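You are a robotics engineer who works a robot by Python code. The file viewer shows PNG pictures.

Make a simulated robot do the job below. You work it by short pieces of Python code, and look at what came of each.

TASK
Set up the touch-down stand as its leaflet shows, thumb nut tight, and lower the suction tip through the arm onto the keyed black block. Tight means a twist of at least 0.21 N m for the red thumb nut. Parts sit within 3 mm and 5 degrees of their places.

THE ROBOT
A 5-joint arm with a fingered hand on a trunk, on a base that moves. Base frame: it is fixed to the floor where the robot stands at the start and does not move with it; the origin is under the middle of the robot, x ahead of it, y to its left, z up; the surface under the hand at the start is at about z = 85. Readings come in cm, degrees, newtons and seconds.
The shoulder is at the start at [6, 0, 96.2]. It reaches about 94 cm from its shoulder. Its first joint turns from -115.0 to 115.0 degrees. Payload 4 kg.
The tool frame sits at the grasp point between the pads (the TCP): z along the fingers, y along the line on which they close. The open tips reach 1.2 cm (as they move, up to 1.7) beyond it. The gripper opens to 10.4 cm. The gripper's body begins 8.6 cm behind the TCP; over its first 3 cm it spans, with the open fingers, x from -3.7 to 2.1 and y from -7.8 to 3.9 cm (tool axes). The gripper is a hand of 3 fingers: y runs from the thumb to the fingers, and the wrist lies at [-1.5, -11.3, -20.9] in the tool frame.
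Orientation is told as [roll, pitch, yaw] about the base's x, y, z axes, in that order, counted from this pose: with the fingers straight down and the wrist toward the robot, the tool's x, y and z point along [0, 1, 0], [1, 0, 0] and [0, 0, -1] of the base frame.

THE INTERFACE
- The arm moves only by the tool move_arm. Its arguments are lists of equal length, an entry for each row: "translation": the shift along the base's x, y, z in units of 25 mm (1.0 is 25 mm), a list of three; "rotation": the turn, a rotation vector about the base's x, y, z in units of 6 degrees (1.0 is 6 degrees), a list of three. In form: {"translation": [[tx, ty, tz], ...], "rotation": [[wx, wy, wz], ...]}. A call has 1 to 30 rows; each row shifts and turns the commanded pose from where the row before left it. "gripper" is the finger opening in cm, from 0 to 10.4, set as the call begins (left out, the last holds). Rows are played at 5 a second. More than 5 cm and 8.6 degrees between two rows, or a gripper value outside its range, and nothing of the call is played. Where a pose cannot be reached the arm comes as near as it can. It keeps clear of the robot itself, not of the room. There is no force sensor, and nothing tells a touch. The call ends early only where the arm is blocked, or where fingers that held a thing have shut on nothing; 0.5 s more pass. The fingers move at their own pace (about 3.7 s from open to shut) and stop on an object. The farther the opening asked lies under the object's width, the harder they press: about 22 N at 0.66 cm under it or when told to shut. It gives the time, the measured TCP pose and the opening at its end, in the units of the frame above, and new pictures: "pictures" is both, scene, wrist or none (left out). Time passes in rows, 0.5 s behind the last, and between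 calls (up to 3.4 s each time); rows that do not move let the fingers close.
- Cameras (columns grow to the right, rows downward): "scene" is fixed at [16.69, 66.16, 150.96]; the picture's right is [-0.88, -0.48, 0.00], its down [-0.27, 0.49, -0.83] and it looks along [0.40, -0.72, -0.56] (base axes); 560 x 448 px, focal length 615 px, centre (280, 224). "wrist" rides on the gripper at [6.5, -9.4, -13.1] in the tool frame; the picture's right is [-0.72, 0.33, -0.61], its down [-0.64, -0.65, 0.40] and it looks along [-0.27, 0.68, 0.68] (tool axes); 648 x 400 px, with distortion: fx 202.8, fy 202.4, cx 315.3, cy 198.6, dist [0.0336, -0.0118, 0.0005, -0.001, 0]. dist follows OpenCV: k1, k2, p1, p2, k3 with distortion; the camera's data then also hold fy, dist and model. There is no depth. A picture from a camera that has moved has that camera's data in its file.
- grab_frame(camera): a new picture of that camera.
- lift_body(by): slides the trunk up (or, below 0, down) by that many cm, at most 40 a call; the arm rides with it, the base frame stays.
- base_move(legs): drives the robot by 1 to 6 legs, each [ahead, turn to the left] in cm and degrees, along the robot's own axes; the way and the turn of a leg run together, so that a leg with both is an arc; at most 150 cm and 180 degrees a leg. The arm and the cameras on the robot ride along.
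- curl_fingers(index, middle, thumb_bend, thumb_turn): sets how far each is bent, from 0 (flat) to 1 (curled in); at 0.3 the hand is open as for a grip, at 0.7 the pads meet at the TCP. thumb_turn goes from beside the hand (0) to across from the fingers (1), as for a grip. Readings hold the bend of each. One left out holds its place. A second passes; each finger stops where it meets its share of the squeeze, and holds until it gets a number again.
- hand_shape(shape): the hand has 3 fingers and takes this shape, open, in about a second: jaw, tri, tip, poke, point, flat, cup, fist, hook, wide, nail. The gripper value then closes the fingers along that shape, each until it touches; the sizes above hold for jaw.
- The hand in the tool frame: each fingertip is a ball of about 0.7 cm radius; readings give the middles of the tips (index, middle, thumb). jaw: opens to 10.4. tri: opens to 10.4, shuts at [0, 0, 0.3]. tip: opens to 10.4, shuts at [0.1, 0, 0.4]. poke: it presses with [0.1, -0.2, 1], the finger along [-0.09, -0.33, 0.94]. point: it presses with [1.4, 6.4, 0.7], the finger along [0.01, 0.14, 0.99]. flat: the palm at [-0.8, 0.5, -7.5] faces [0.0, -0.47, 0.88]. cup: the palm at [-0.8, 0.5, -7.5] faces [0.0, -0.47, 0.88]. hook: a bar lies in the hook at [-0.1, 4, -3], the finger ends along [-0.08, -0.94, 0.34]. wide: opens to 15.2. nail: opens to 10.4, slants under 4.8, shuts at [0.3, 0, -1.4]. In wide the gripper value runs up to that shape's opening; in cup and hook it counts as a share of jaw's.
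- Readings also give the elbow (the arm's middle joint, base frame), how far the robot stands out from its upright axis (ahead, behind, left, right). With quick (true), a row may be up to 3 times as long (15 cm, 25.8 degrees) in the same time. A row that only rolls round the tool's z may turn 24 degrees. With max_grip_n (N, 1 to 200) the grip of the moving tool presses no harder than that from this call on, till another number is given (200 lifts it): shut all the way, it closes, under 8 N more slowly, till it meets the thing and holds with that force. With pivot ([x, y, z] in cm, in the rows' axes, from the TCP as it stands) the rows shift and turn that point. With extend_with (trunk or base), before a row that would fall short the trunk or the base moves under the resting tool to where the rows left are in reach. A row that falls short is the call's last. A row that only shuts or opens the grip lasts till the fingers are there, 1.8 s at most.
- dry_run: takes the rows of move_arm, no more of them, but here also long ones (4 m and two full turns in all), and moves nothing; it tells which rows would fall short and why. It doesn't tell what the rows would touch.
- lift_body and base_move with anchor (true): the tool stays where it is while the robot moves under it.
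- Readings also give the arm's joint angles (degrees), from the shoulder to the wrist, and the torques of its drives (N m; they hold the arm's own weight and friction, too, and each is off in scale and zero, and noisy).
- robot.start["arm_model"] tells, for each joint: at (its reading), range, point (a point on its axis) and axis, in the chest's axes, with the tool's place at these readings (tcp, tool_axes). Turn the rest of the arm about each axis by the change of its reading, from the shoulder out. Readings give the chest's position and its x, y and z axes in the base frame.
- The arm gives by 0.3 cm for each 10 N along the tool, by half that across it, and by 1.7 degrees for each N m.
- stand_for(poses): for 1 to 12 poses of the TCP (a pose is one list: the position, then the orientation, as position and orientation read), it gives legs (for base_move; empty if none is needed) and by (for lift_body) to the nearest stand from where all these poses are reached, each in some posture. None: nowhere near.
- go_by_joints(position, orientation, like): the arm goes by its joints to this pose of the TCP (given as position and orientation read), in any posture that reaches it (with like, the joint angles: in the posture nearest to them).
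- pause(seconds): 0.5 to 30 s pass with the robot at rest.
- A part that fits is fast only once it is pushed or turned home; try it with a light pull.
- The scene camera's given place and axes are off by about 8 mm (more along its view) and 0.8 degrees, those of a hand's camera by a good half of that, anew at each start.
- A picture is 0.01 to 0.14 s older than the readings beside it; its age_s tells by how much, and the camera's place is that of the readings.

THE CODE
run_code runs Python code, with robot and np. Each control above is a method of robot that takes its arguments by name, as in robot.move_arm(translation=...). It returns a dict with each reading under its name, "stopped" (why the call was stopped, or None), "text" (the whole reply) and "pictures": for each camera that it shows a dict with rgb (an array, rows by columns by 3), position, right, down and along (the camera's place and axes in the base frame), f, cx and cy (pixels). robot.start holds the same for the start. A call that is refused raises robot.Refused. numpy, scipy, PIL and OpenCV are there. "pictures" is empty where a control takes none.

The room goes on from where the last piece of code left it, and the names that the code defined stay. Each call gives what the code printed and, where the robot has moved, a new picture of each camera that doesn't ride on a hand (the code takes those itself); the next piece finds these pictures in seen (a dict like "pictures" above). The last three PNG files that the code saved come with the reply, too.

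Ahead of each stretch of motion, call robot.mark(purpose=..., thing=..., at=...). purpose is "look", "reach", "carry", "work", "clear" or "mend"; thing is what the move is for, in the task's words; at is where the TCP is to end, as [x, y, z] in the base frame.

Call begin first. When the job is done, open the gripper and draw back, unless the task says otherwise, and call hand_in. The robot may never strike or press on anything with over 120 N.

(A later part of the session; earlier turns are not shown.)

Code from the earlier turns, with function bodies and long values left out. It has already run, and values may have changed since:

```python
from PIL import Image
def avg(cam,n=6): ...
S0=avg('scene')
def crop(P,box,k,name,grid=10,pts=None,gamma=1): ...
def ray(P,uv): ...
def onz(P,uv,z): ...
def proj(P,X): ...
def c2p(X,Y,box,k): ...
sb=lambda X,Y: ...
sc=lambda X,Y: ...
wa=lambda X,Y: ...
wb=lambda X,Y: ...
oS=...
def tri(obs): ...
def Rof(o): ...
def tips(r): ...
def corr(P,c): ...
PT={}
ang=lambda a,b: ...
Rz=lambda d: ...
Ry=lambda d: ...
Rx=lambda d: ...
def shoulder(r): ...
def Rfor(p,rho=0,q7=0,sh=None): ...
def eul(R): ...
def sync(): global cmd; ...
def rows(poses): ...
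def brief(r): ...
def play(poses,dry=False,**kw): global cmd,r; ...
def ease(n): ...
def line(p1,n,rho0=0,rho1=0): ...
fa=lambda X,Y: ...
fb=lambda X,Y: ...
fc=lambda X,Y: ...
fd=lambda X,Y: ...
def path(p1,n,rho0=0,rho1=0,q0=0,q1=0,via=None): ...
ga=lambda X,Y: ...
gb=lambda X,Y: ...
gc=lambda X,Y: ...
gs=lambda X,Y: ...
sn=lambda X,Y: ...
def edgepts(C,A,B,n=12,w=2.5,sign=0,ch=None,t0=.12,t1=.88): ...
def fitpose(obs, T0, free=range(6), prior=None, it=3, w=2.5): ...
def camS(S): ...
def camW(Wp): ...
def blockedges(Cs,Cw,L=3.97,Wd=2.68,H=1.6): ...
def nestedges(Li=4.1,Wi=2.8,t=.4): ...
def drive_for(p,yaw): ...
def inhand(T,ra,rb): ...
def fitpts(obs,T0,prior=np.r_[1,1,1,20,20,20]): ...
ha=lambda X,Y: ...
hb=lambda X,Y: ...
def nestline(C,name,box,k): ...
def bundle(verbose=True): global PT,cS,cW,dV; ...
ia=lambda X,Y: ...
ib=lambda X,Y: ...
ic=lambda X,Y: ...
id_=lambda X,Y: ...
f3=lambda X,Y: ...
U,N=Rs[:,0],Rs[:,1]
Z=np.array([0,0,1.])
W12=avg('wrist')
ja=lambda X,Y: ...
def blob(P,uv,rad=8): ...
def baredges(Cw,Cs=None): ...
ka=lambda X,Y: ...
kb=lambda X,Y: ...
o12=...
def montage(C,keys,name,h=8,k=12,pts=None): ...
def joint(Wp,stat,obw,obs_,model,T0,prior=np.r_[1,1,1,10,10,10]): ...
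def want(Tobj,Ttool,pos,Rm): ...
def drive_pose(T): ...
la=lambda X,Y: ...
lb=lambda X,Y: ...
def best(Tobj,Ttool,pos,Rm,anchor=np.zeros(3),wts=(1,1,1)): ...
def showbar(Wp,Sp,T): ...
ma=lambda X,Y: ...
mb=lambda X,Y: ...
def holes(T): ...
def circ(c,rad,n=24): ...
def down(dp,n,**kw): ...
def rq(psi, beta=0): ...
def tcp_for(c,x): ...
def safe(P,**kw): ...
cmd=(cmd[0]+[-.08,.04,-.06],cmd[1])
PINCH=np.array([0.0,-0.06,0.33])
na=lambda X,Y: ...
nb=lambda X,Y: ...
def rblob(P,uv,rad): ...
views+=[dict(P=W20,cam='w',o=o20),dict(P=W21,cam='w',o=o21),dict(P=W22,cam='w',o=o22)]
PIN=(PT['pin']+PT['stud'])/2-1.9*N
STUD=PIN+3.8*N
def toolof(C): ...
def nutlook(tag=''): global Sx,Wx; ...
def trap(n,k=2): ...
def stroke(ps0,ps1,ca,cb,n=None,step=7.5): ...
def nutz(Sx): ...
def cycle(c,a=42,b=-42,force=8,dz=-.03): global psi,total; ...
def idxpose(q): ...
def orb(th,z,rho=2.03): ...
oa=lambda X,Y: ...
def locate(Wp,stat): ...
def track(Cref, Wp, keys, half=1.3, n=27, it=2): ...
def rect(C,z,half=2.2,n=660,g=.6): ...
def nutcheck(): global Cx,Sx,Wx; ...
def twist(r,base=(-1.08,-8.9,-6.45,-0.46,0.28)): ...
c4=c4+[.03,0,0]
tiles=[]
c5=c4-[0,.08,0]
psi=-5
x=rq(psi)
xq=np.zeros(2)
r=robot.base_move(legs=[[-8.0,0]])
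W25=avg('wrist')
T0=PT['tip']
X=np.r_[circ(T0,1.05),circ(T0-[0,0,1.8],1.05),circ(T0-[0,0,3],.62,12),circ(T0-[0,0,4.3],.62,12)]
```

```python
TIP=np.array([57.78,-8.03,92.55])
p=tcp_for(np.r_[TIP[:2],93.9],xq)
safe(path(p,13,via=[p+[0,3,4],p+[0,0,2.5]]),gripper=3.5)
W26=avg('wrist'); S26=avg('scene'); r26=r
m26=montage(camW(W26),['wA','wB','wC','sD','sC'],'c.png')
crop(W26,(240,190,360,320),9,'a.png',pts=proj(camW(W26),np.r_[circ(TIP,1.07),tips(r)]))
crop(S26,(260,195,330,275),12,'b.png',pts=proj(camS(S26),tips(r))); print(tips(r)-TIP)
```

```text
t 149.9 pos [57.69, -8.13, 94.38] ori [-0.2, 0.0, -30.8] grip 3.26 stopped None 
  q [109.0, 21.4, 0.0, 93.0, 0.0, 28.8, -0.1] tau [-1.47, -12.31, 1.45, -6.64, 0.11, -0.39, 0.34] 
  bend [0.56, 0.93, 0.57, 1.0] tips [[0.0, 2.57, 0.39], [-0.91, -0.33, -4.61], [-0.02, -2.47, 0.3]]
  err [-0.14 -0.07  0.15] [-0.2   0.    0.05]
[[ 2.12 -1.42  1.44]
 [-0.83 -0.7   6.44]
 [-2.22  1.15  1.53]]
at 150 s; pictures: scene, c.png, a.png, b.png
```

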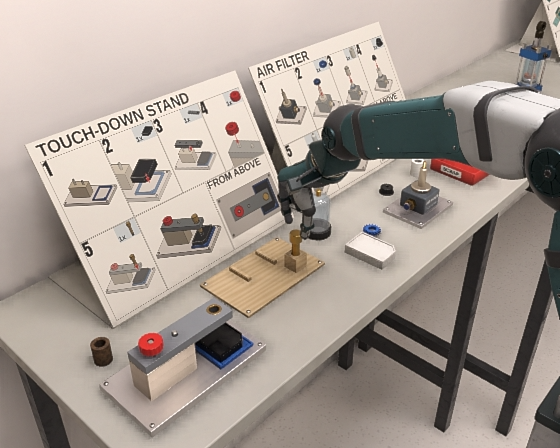

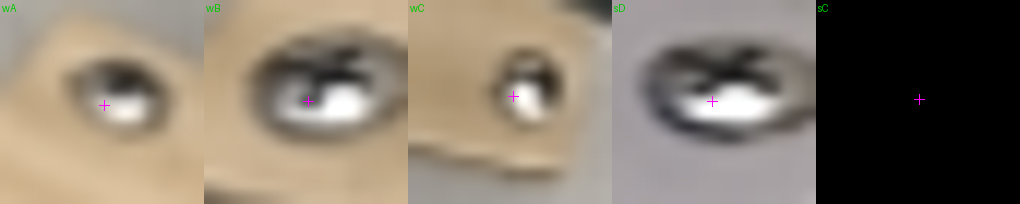

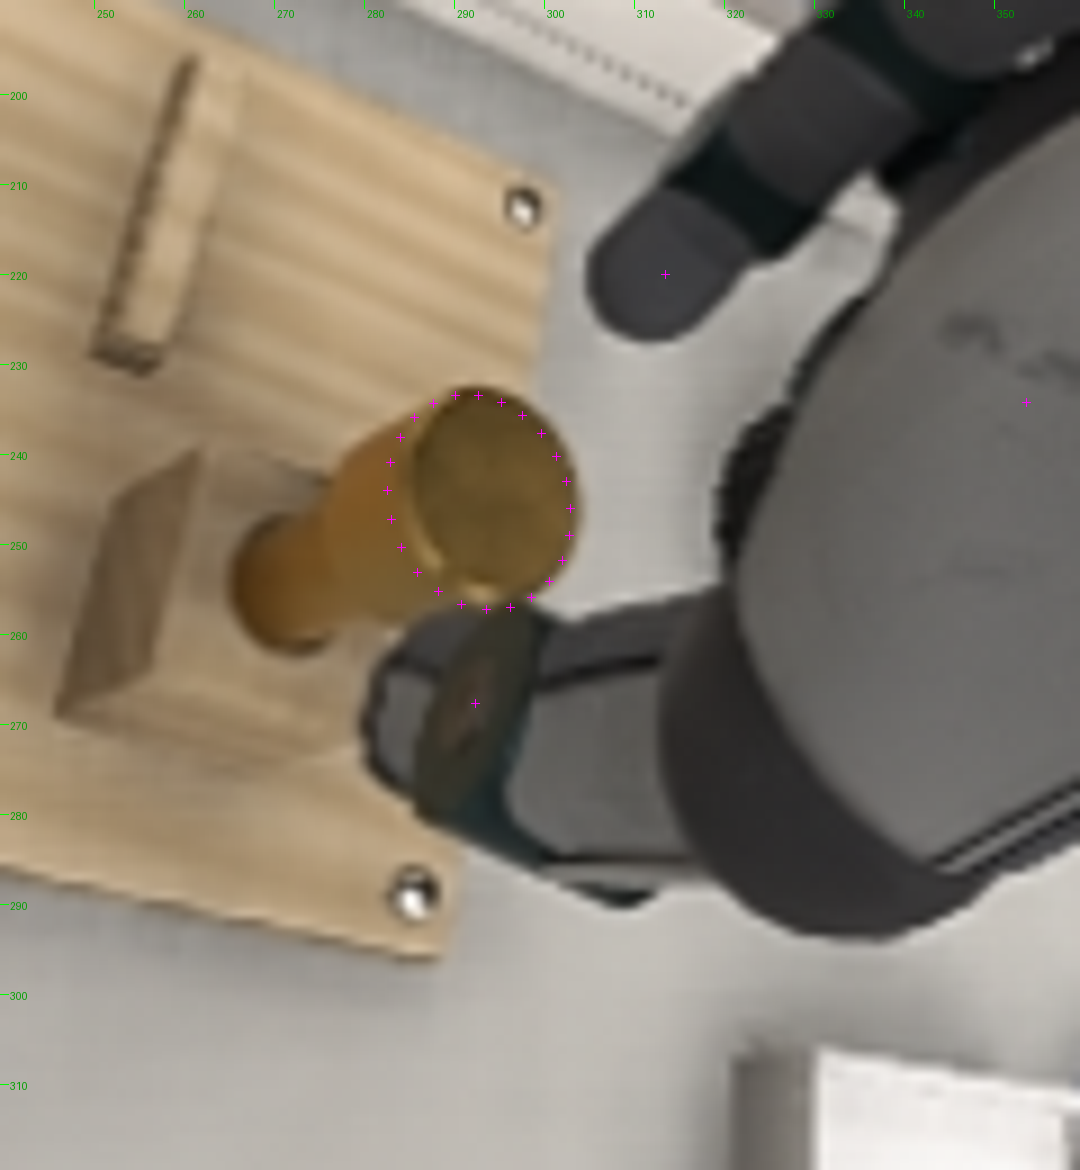

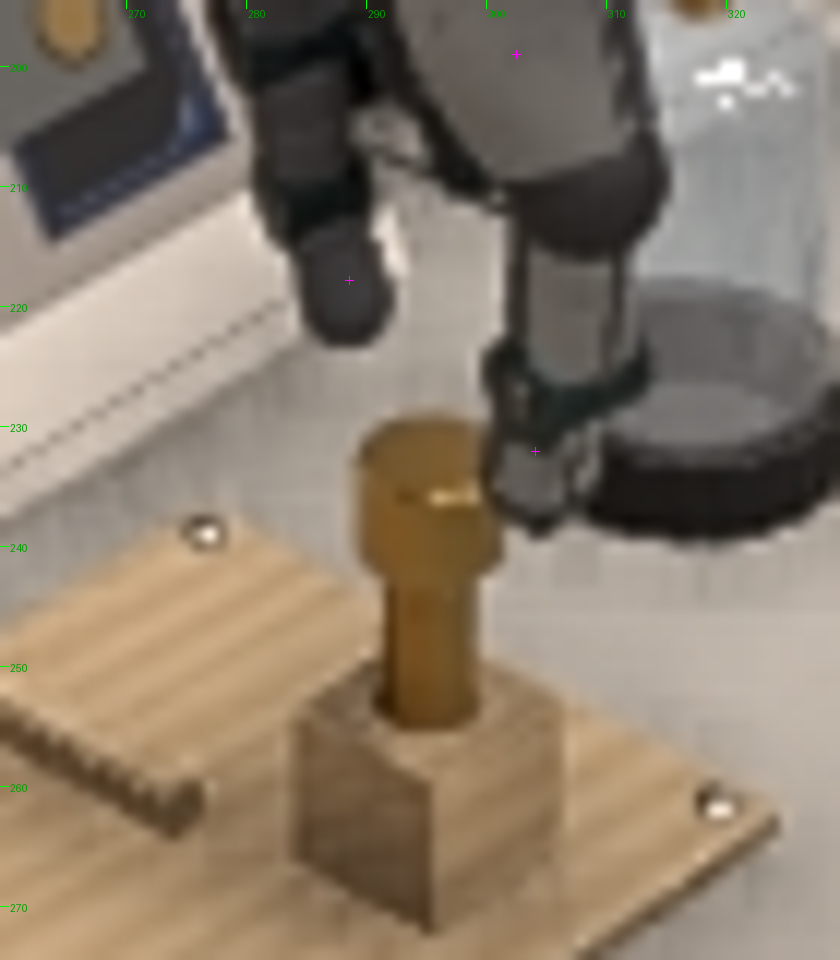

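```python
pa_=lambda X,Y:c2p(X,Y,(240,190),9); pb_=lambda X,Y:c2p(X,Y,(260,195),12)
o26=dict([m26(118,99),m26(332,87),m26(529,87),m26(737,90)]); o26.update({'wD':pa_(521,207),'tip':pa_(494,490)})
oS['wD']=pb_(205,532); o12['tip']=c2p(945,605,(330,310),12)
views.append(dict(P=W26,cam='w',o=o26)); keep={k:PT[k] for k in('H3','bAf')}; s_old=PT['stud'].copy(); bundle(False)
dsh=PT['stud']-s_old; print('frame shift',dsh); PT.update({k:v+dsh for k,v in keep.items()}); STUD=STUD+dsh; PIN=PIN+dsh
TIP=PT['tip']; t=toolof(views[-1]['C']); e=(t[0]+t[1]@PINCH)-TIP; print(TIP,t[0],e)
est=.6*t[0]+.4*np.array(r['position']); cmd=(est,cmd[1])
p=tcp_for(np.r_[TIP[:2],91.85],xq); safe(path(p,5,via=[p+[0,0,1.3]]))
print((tips(r)[0]+tips(r)[2])/2-TIP)
safe([cmd]*3,gripper=1.3,max_grip_n=9)
W27=avg('wrist'); S27=avg('scene'); r27=r
crop(W27,(260,200,340,300),10,'a.png',pts=proj(camW(W27),np.r_[circ(TIP,1.07),tips(r)]))
crop(S27,(260,195,330,275),12,'b.png',pts=proj(camS(S26),np.r_[circ(TIP,1.07),tips(r)])); print(tips(r)-TIP)
```

```text
frame shift [-0.01 -0.01 -0.01]
[57.76 -8.03 92.57] [57.74 -7.98 94.34] [-0.07  0.08  1.44]
t 151.1 pos [58.0, -7.96, 92.24] ori [0.0, 0.1, -30.7] grip 3.26 stopped None 
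  q [108.9, 22.8, 0.0, 94.4, 0.0, 25.9, 0.0] tau [-0.86, -12.02, 1.3, -6.51, 0.13, -0.48, 0.25] 
  bend [0.56, 0.93, 0.57, 1.0] tips [[0.0, 2.57, 0.39], [-0.91, -0.33, -4.61], [-0.02, -2.47, 0.3]]
  err [0.19 0.1  0.06] [0.   0.1  0.12]
[ 0.28  0.03 -0.67]
t 152.8 pos [58.0, -7.97, 92.25] ori [0.0, 0.0, -30.7] grip 1.79 stopped None 
  q [108.9, 22.8, 0.0, 94.4, 0.0, 25.9, 0.0] tau [-1.03, -12.35, 1.25, -6.92, 0.11, -0.49, 0.34] 
  bend [0.64, 0.97, 0.63, 1.0] tips [[0.12, 1.39, 0.31], [-0.83, -0.33, -5.38], [-0.02, -1.71, 0.34]]
  err [0.19 0.09 0.07] [0.   0.   0.12]
[[ 1.5  -0.55 -0.63]
 [-0.46 -0.49  5.06]
 [-1.24  0.91 -0.66]]
at 153 s; pictures: scene, a.png, b.png
```

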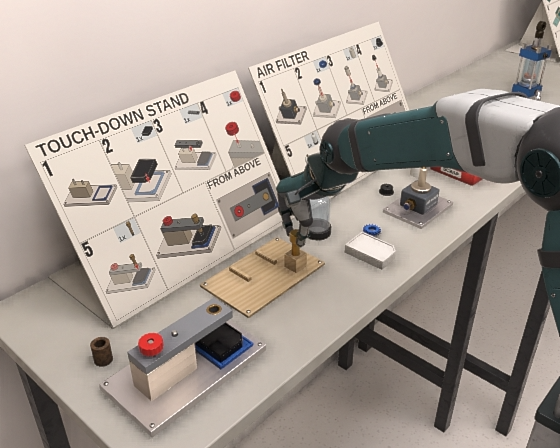

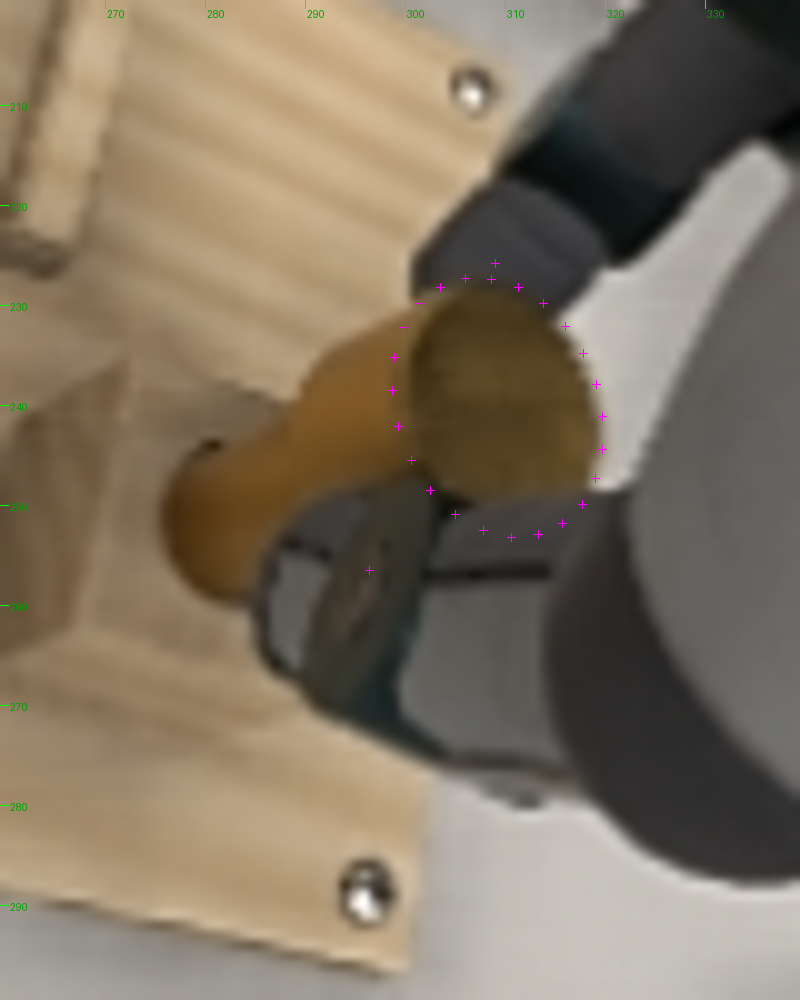

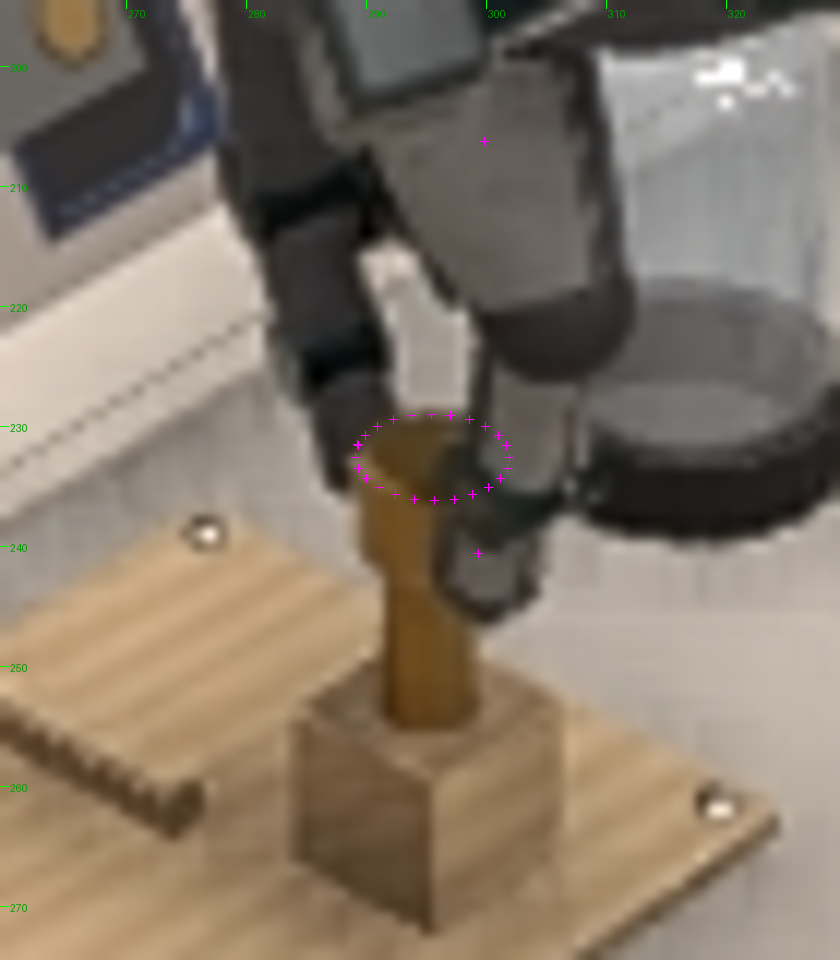

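```python
H3=PT['H3']*.5+.5*(np.r_[PIN[:2],92.45]-7*N); print(PT['H3'],H3)
robot.mark(purpose='carry',thing='suction tip',at=[round(H3[0],1),round(H3[1],1),94.4])
cmd=(cmd[0]+[.08,.04,.03],cmd[1]); p0=cmd[0]
q=tcp_for(np.r_[H3[:2],91.88+7.9],xq)
P=path(q,24,via=[p0+5*Z,p0+8*Z,p0+10*Z,p0+12*Z,q+2.5*Z,q+1.5*Z]); print((np.array([p for p,_ in P])-p0).T)
safe(P)
W28=avg('wrist'); S28=avg('scene'); r28=r
crop(W28,(215,205,335,310),11,'a.png',gamma=.8)
crop(S28,(180,240,250,330),13,'b.png',gamma=.8,pts=proj(camS(S28),np.array([H3+z*Z for z in(0,.9,8)])))
m28=montage(camW(W28),['sA','sB','sC','bush','stud','pin','wC','wB'],'c.png')
```

```text
[58.74 14.41 92.44] [58.78 14.43 92.45]
[[ 0.    0.    0.    0.    0.    0.    0.    0.01  0.03  0.07  0.13  0.21  0.33  0.46  0.6   0.72  0.82  0.88  0.92  0.94  0.95  0.95  0.95  0.95]
 [ 0.    0.    0.    0.    0.    0.02  0.09  0.29  0.73  1.58  3.    5.08  7.78 10.89 14.08 16.97 19.28 20.88 21.81 22.24 22.4  22.43 22.44 22.44]
 [ 0.15  0.58  1.27  2.17  3.21  4.33  5.48  6.6   7.65  8.58  9.33  9.88 10.21 10.31 10.22  9.97  9.64  9.26  8.9   8.56  8.29  8.08  7.94  7.9 ]]
t 158.0 pos [58.97, 14.41, 100.14] ori [0.1, 0.0, -9.6] grip 1.78 stopped None 
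  q [87.6, 8.7, 0.0, 100.6, 0.0, 33.7, 0.1] tau [-1.04, -8.54, 1.22, -7.62, 0.11, -0.42, 0.32] 
  bend [0.64, 1.0, 0.63, 1.0] tips [[-0.06, 1.48, 0.37], [-0.81, -0.14, -5.93], [-0.02, -1.71, 0.34]]
  err [ 0.13 -0.01  0.03] [ 0.1   0.   -0.18]
at 158 s; pictures: scene, a.png, b.png, c.png
```

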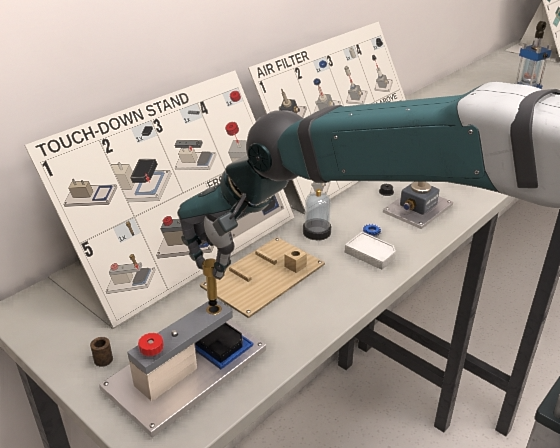

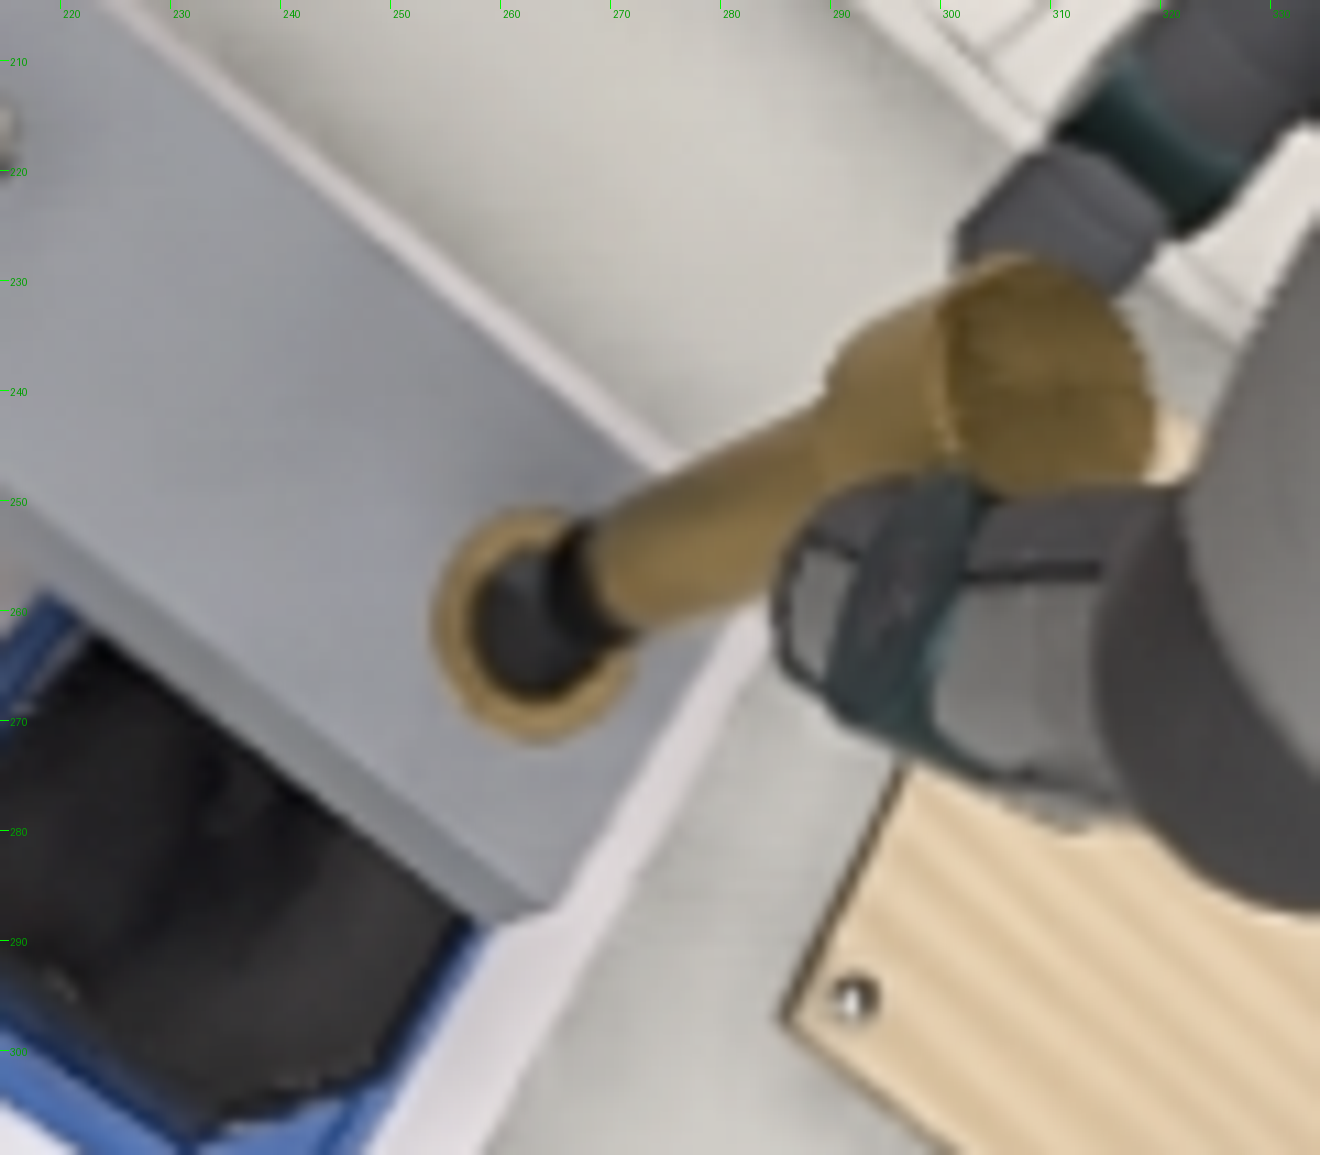

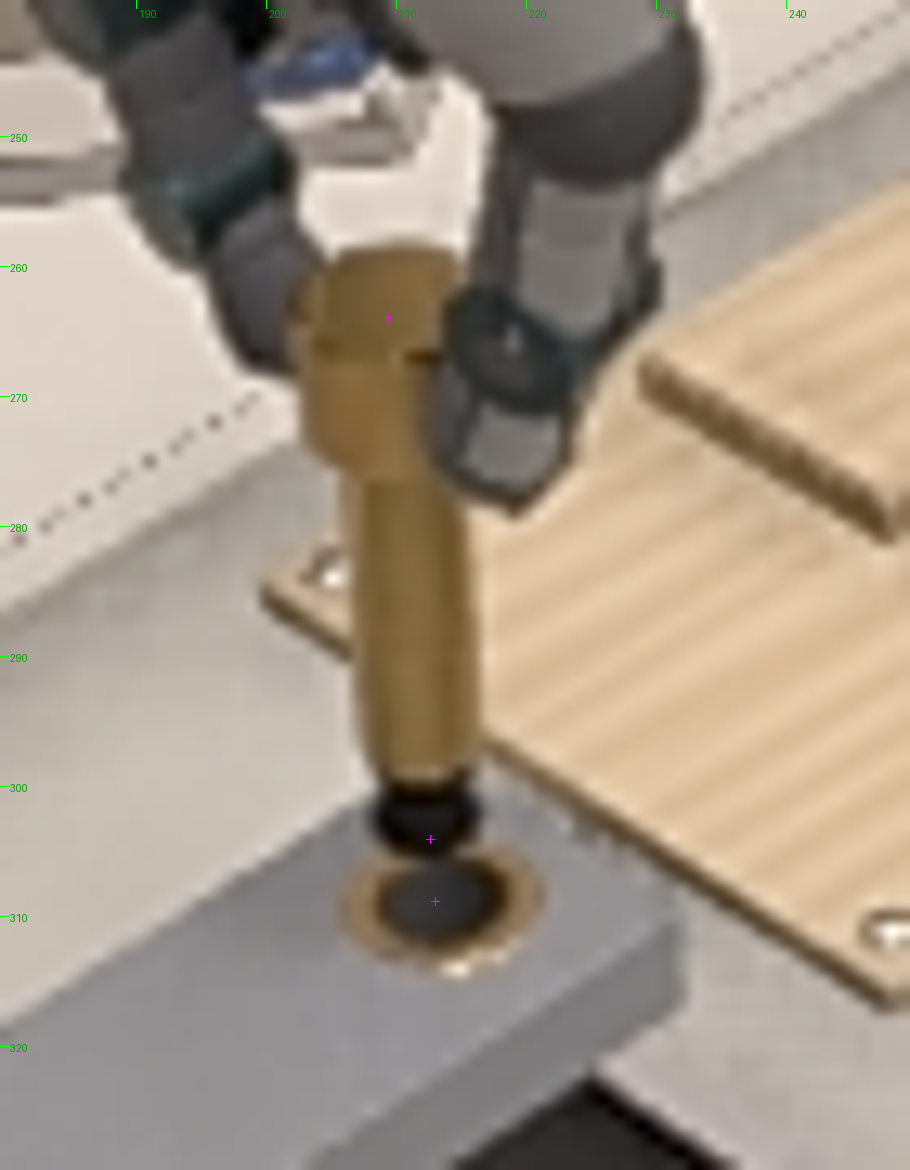

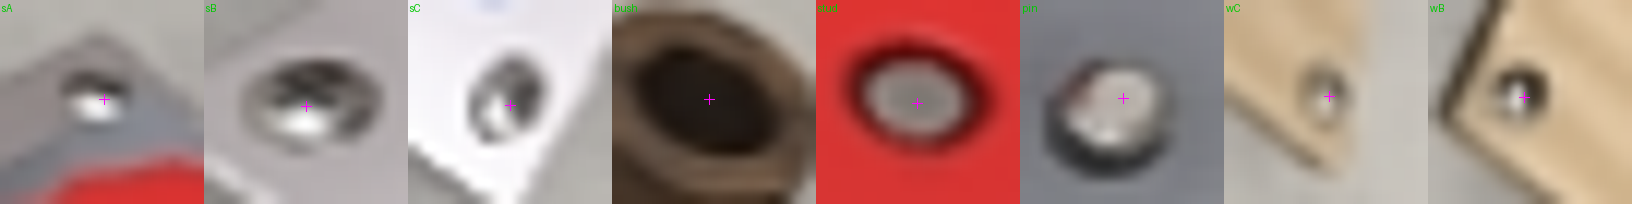

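```python
qa=lambda X,Y:c2p(X,Y,(215,205),11); qb=lambda X,Y:c2p(X,Y,(180,240),13)
o28=dict([m28(311,105),m28(507,98),m28(706,101),m28(916,101),m28(1120,96),m28(1325,96),m28(1520,95)])
C28=locate(W28,o28); Cs=camS(S28)
Hw=onz(C28,qa(535,626),92.47); Hs=onz(Cs,qb(442,902),92.47); print(Hw,Hs,H3)
Hm=(Hw+Hs)/2; t=toolof(C28); print('tool',t[0],cmd[0],'pinch',t[0]+t[1]@np.array([0,-.12,.34])-Hm)
# head in the hand, from the pick-up picture
C27,oo=track(views[-1]['C'],W27,['wA','wB','wC','wD','sD'],half=.8); hw27=c2p(503,402,(260,200),10)
c27=onz(C27,hw27,TIP[2]); dist=np.linalg.norm(c27-C27['position']); print(list(oo),c27-TIP)
o,d=ray(C28,qa(1049,387)); head=o+d*dist; print('head',head-Hm,'scene',onz(Cs,qb(388,302),head[2])-Hm)
cup=tri([(C28,qa(603,583)),(Cs,qb(427,820))]); print('cup',cup[0]-Hm,cup[1],'bush tri',tri([(C28,qa(535,626)),(Cs,qb(442,902))])[0]-Hm)
for Ln in(6.8,7.0,7.1): print(Ln,onz(C28,qa(603,583),head[2]-Ln)-Hm,onz(Cs,qb(427,820),head[2]-Ln)-Hm)
X=np.r_[circ(head-.1*Z,1.07),circ(head-1.55*Z,1.07),circ(head-4.35*Z,.65),circ(head-6.8*Z,.56)]
crop(W28,(245,215,325,280),16,'a.png',gamma=.7,pts=proj(C28,X)); crop(S28,(195,252,232,318),17,'b.png',gamma=.7,pts=proj(Cs,X))
crop(W27,(245,215,325,280),16,'c.png',gamma=.7,pts=proj(C28,X))
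```

```text
[58.64 14.47 92.47] [58.7  14.42 92.47] [58.78 14.43 92.45]
tool [ 58.97  14.47 100.1 ] [ 58.84  14.42 100.11] pinch [0.19 0.05 7.29]
['wA', 'wB'] [ 0.05 -0.01  0.  ]
head [ 0.21 -0.15  8.05] scene [ 0.21 -0.15  8.05]
cup [ 0.2  -0.08  1.06] [np.float64(0.011904753728191794), np.float64(0.01190475372819279)] bush tri [-0.06  0.07  0.11]
6.8 [0.14 0.   1.25] [0.05 0.09 1.25]
7.0 [ 0.22 -0.08  1.05] [ 0.2  -0.09  1.05]
7.1 [ 0.26 -0.11  0.95] [ 0.27 -0.18  0.95]
at 158 s; pictures: a.png, b.png, c.png
```

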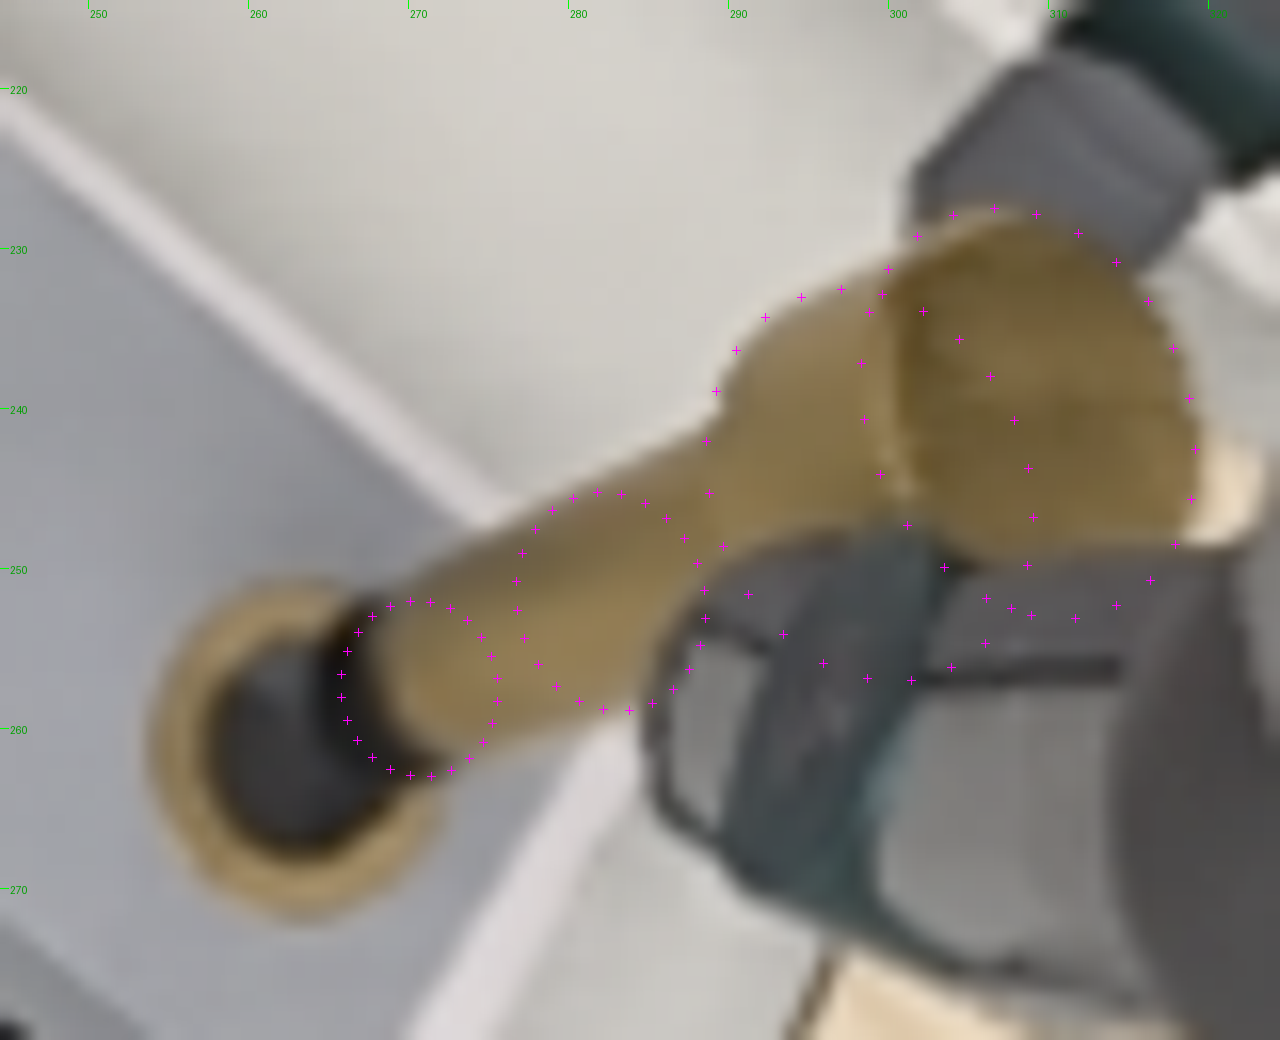

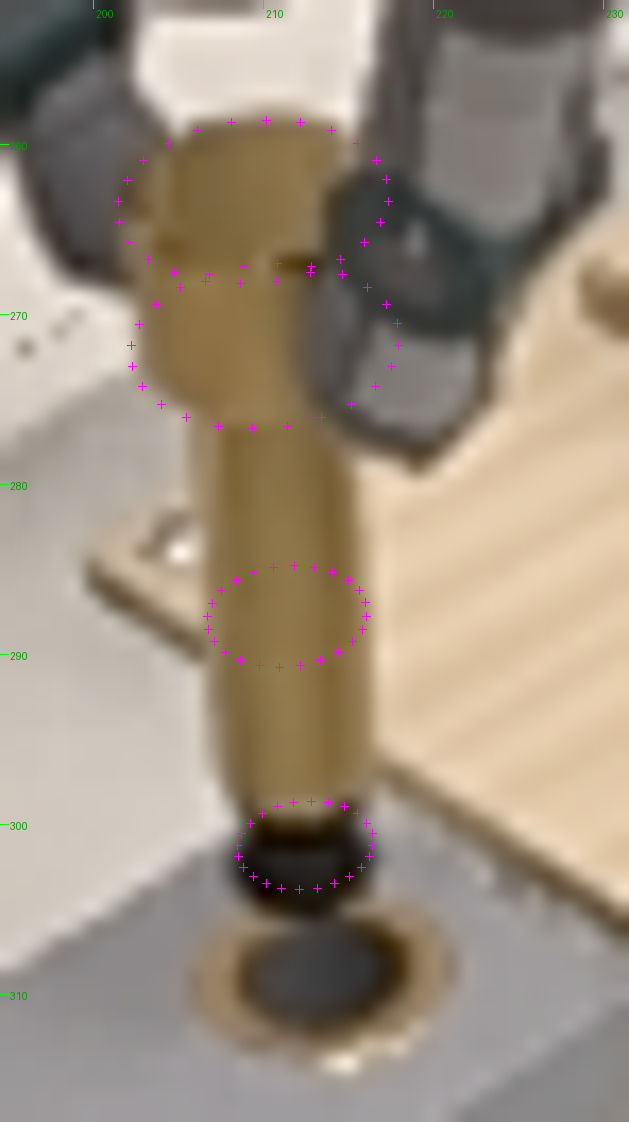

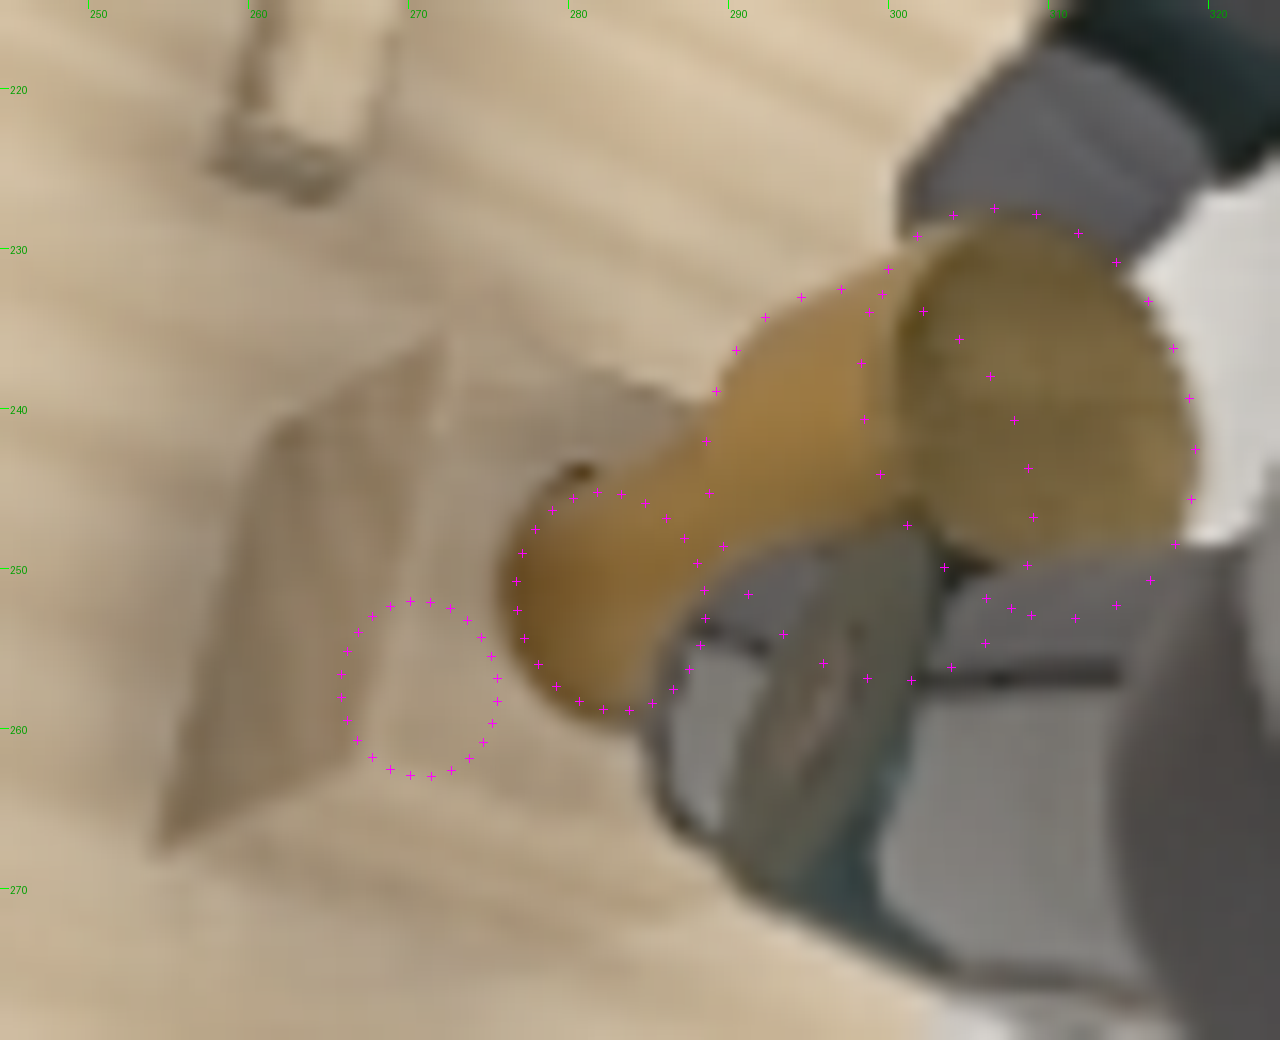

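```python
p=cmd[0]+[-.19,.08,0]
safe(path(p-1.6*Z,6,via=[p,p-.5*Z]))
free=lambda:r['joint torques'][1]<-7.2 and r['joint torques'][3]<-5.8
if free(): down(-1.7*Z,4)
W29=avg('wrist'); S29=avg('scene'); r29=r
crop(W29,(235,205,335,300),11,'a.png',gamma=.7,pts=proj(C28,X))
crop(S29,(180,255,255,365),11,'b.png',gamma=.7)
```

```text
t 159.5 pos [58.76, 14.41, 98.37] ori [0.1, 0.0, -9.6] grip 1.78 stopped None 
  q [87.6, 8.9, 0.0, 103.1, 0.0, 31.0, 0.2] tau [-0.95, -8.82, 1.14, -7.05, 0.2, -0.59, 0.29] 
  bend [0.64, 1.0, 0.63, 1.0] tips [[-0.06, 1.48, 0.37], [-0.81, -0.14, -5.93], [-0.02, -1.71, 0.34]]
  err [ 0.11 -0.09 -0.14] [ 0.1   0.   -0.23]
t 160.8 pos [58.65, 14.5, 96.67] ori [0.1, 0.0, -9.6] grip 1.78 stopped None 
  q [87.7, 9.8, 0.0, 104.9, 0.0, 28.3, 0.1] tau [-1.38, -8.63, 1.32, -7.41, 0.1, -0.59, 0.34] 
  bend [0.64, 1.0, 0.63, 1.0] tips [[-0.06, 1.48, 0.37], [-0.81, -0.14, -5.93], [-0.02, -1.71, 0.34]]
  err [ 0.    0.   -0.14] [ 0.1   0.   -0.23]
at 161 s; pictures: scene, a.png, b.png
```

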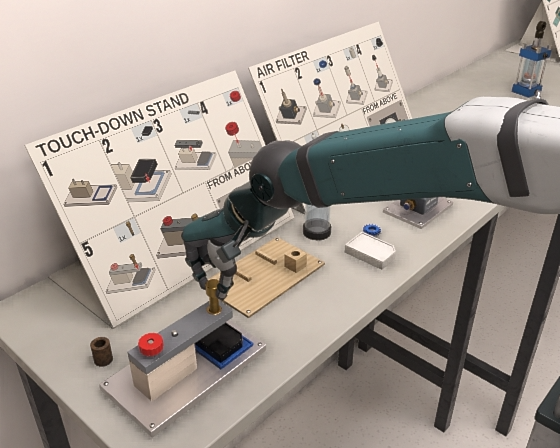

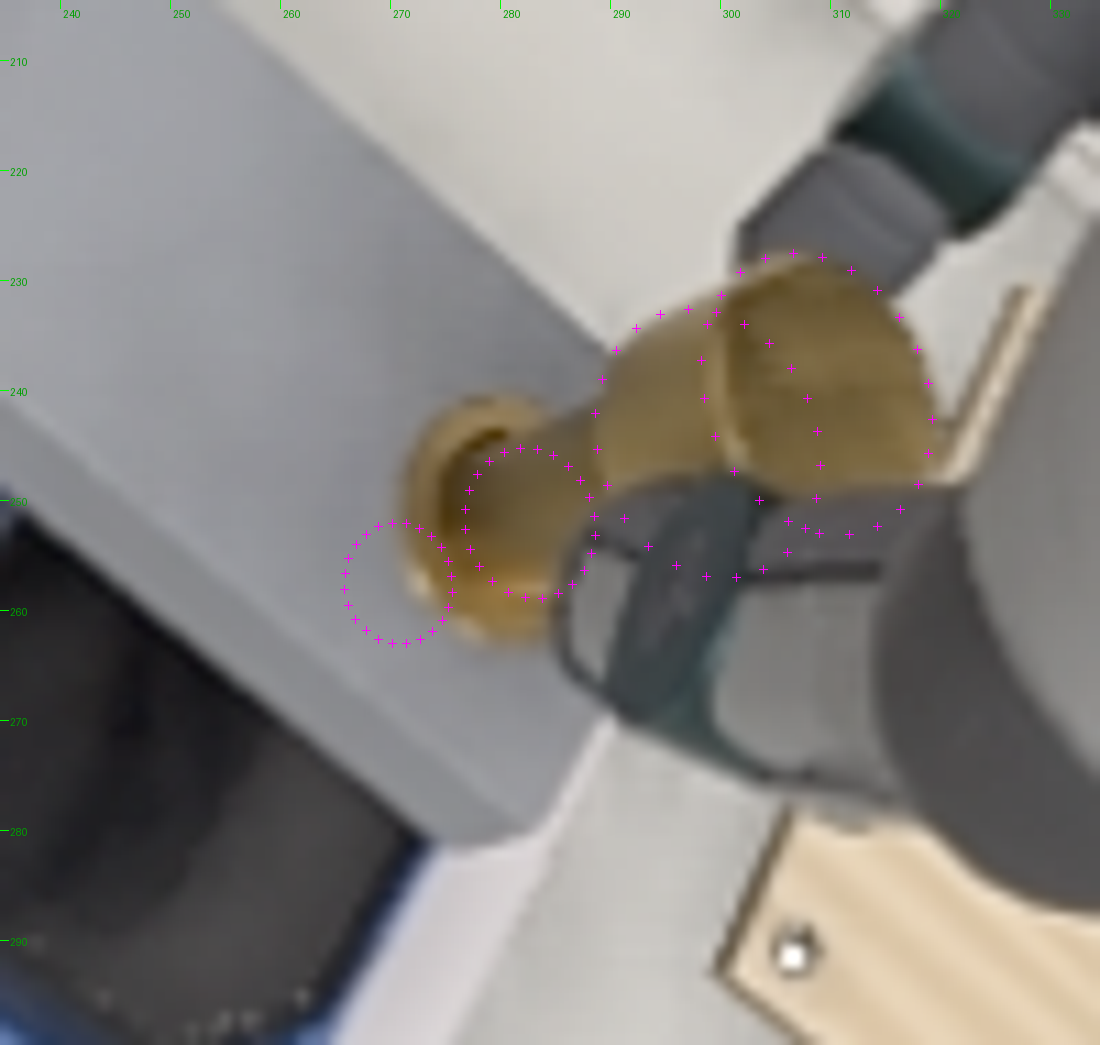

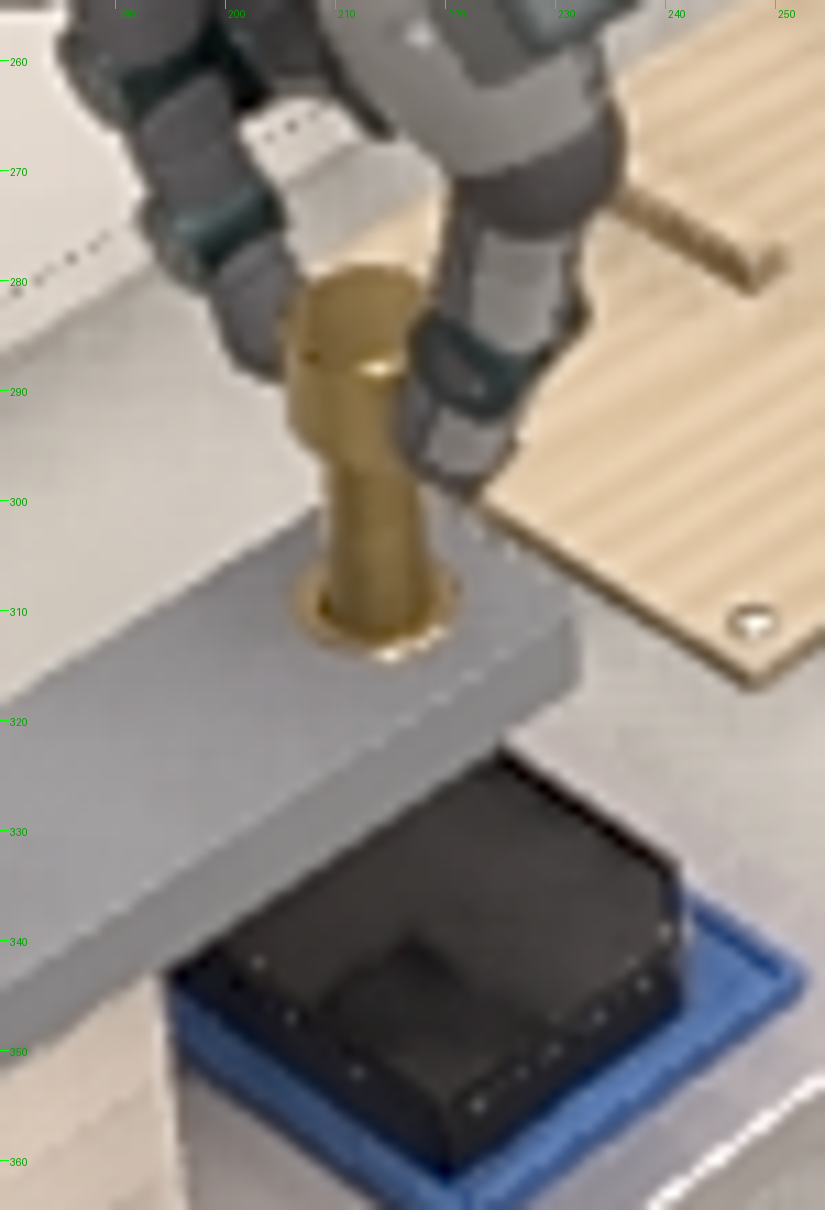

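```python
down(-2.4*Z+[.03,0,0],7)
if r['joint torques'][3]<-6.2 and r['joint torques'][1]<-8.3: down(-.2*Z,2)
W30=avg('wrist'); S30=avg('scene'); r30=r
crop(W30,(225,195,345,320),9,'a.png',gamma=.6,pts=proj(C28,X))
crop(S30,(180,265,255,365),11,'b.png',gamma=.55,pts=proj(camS(S30),circ(np.r_[Hm[:2],87.67],.56,12)))
```

```text
t 162.6 pos [58.66, 14.52, 94.37] ori [0.1, 0.0, -9.6] grip 1.78 stopped None 
  q [87.6, 11.2, 0.0, 107.1, 0.0, 24.6, 0.2] tau [-1.06, -9.33, 1.07, -6.64, 0.13, -0.31, 0.25] 
  bend [0.64, 1.0, 0.63, 1.0] tips [[-0.06, 1.48, 0.37], [-0.81, -0.14, -5.93], [-0.02, -1.71, 0.34]]
  err [-0.02  0.02 -0.04] [ 0.1   0.   -0.24]
t 163.1 pos [58.66, 14.52, 94.34] ori [0.1, -0.1, -9.6] grip 1.78 stopped None 
  q [87.6, 11.3, 0.0, 107.2, 0.0, 24.5, 0.2] tau [-1.22, -7.93, 1.2, -5.71, 0.14, -0.2, 0.31] 
  bend [0.64, 1.0, 0.63, 1.0] tips [[-0.06, 1.48, 0.37], [-0.81, -0.14, -5.93], [-0.02, -1.71, 0.34]]
  err [-0.02  0.02  0.13] [ 0.1  -0.1  -0.24]
at 163 s; pictures: scene, a.png, b.png
```

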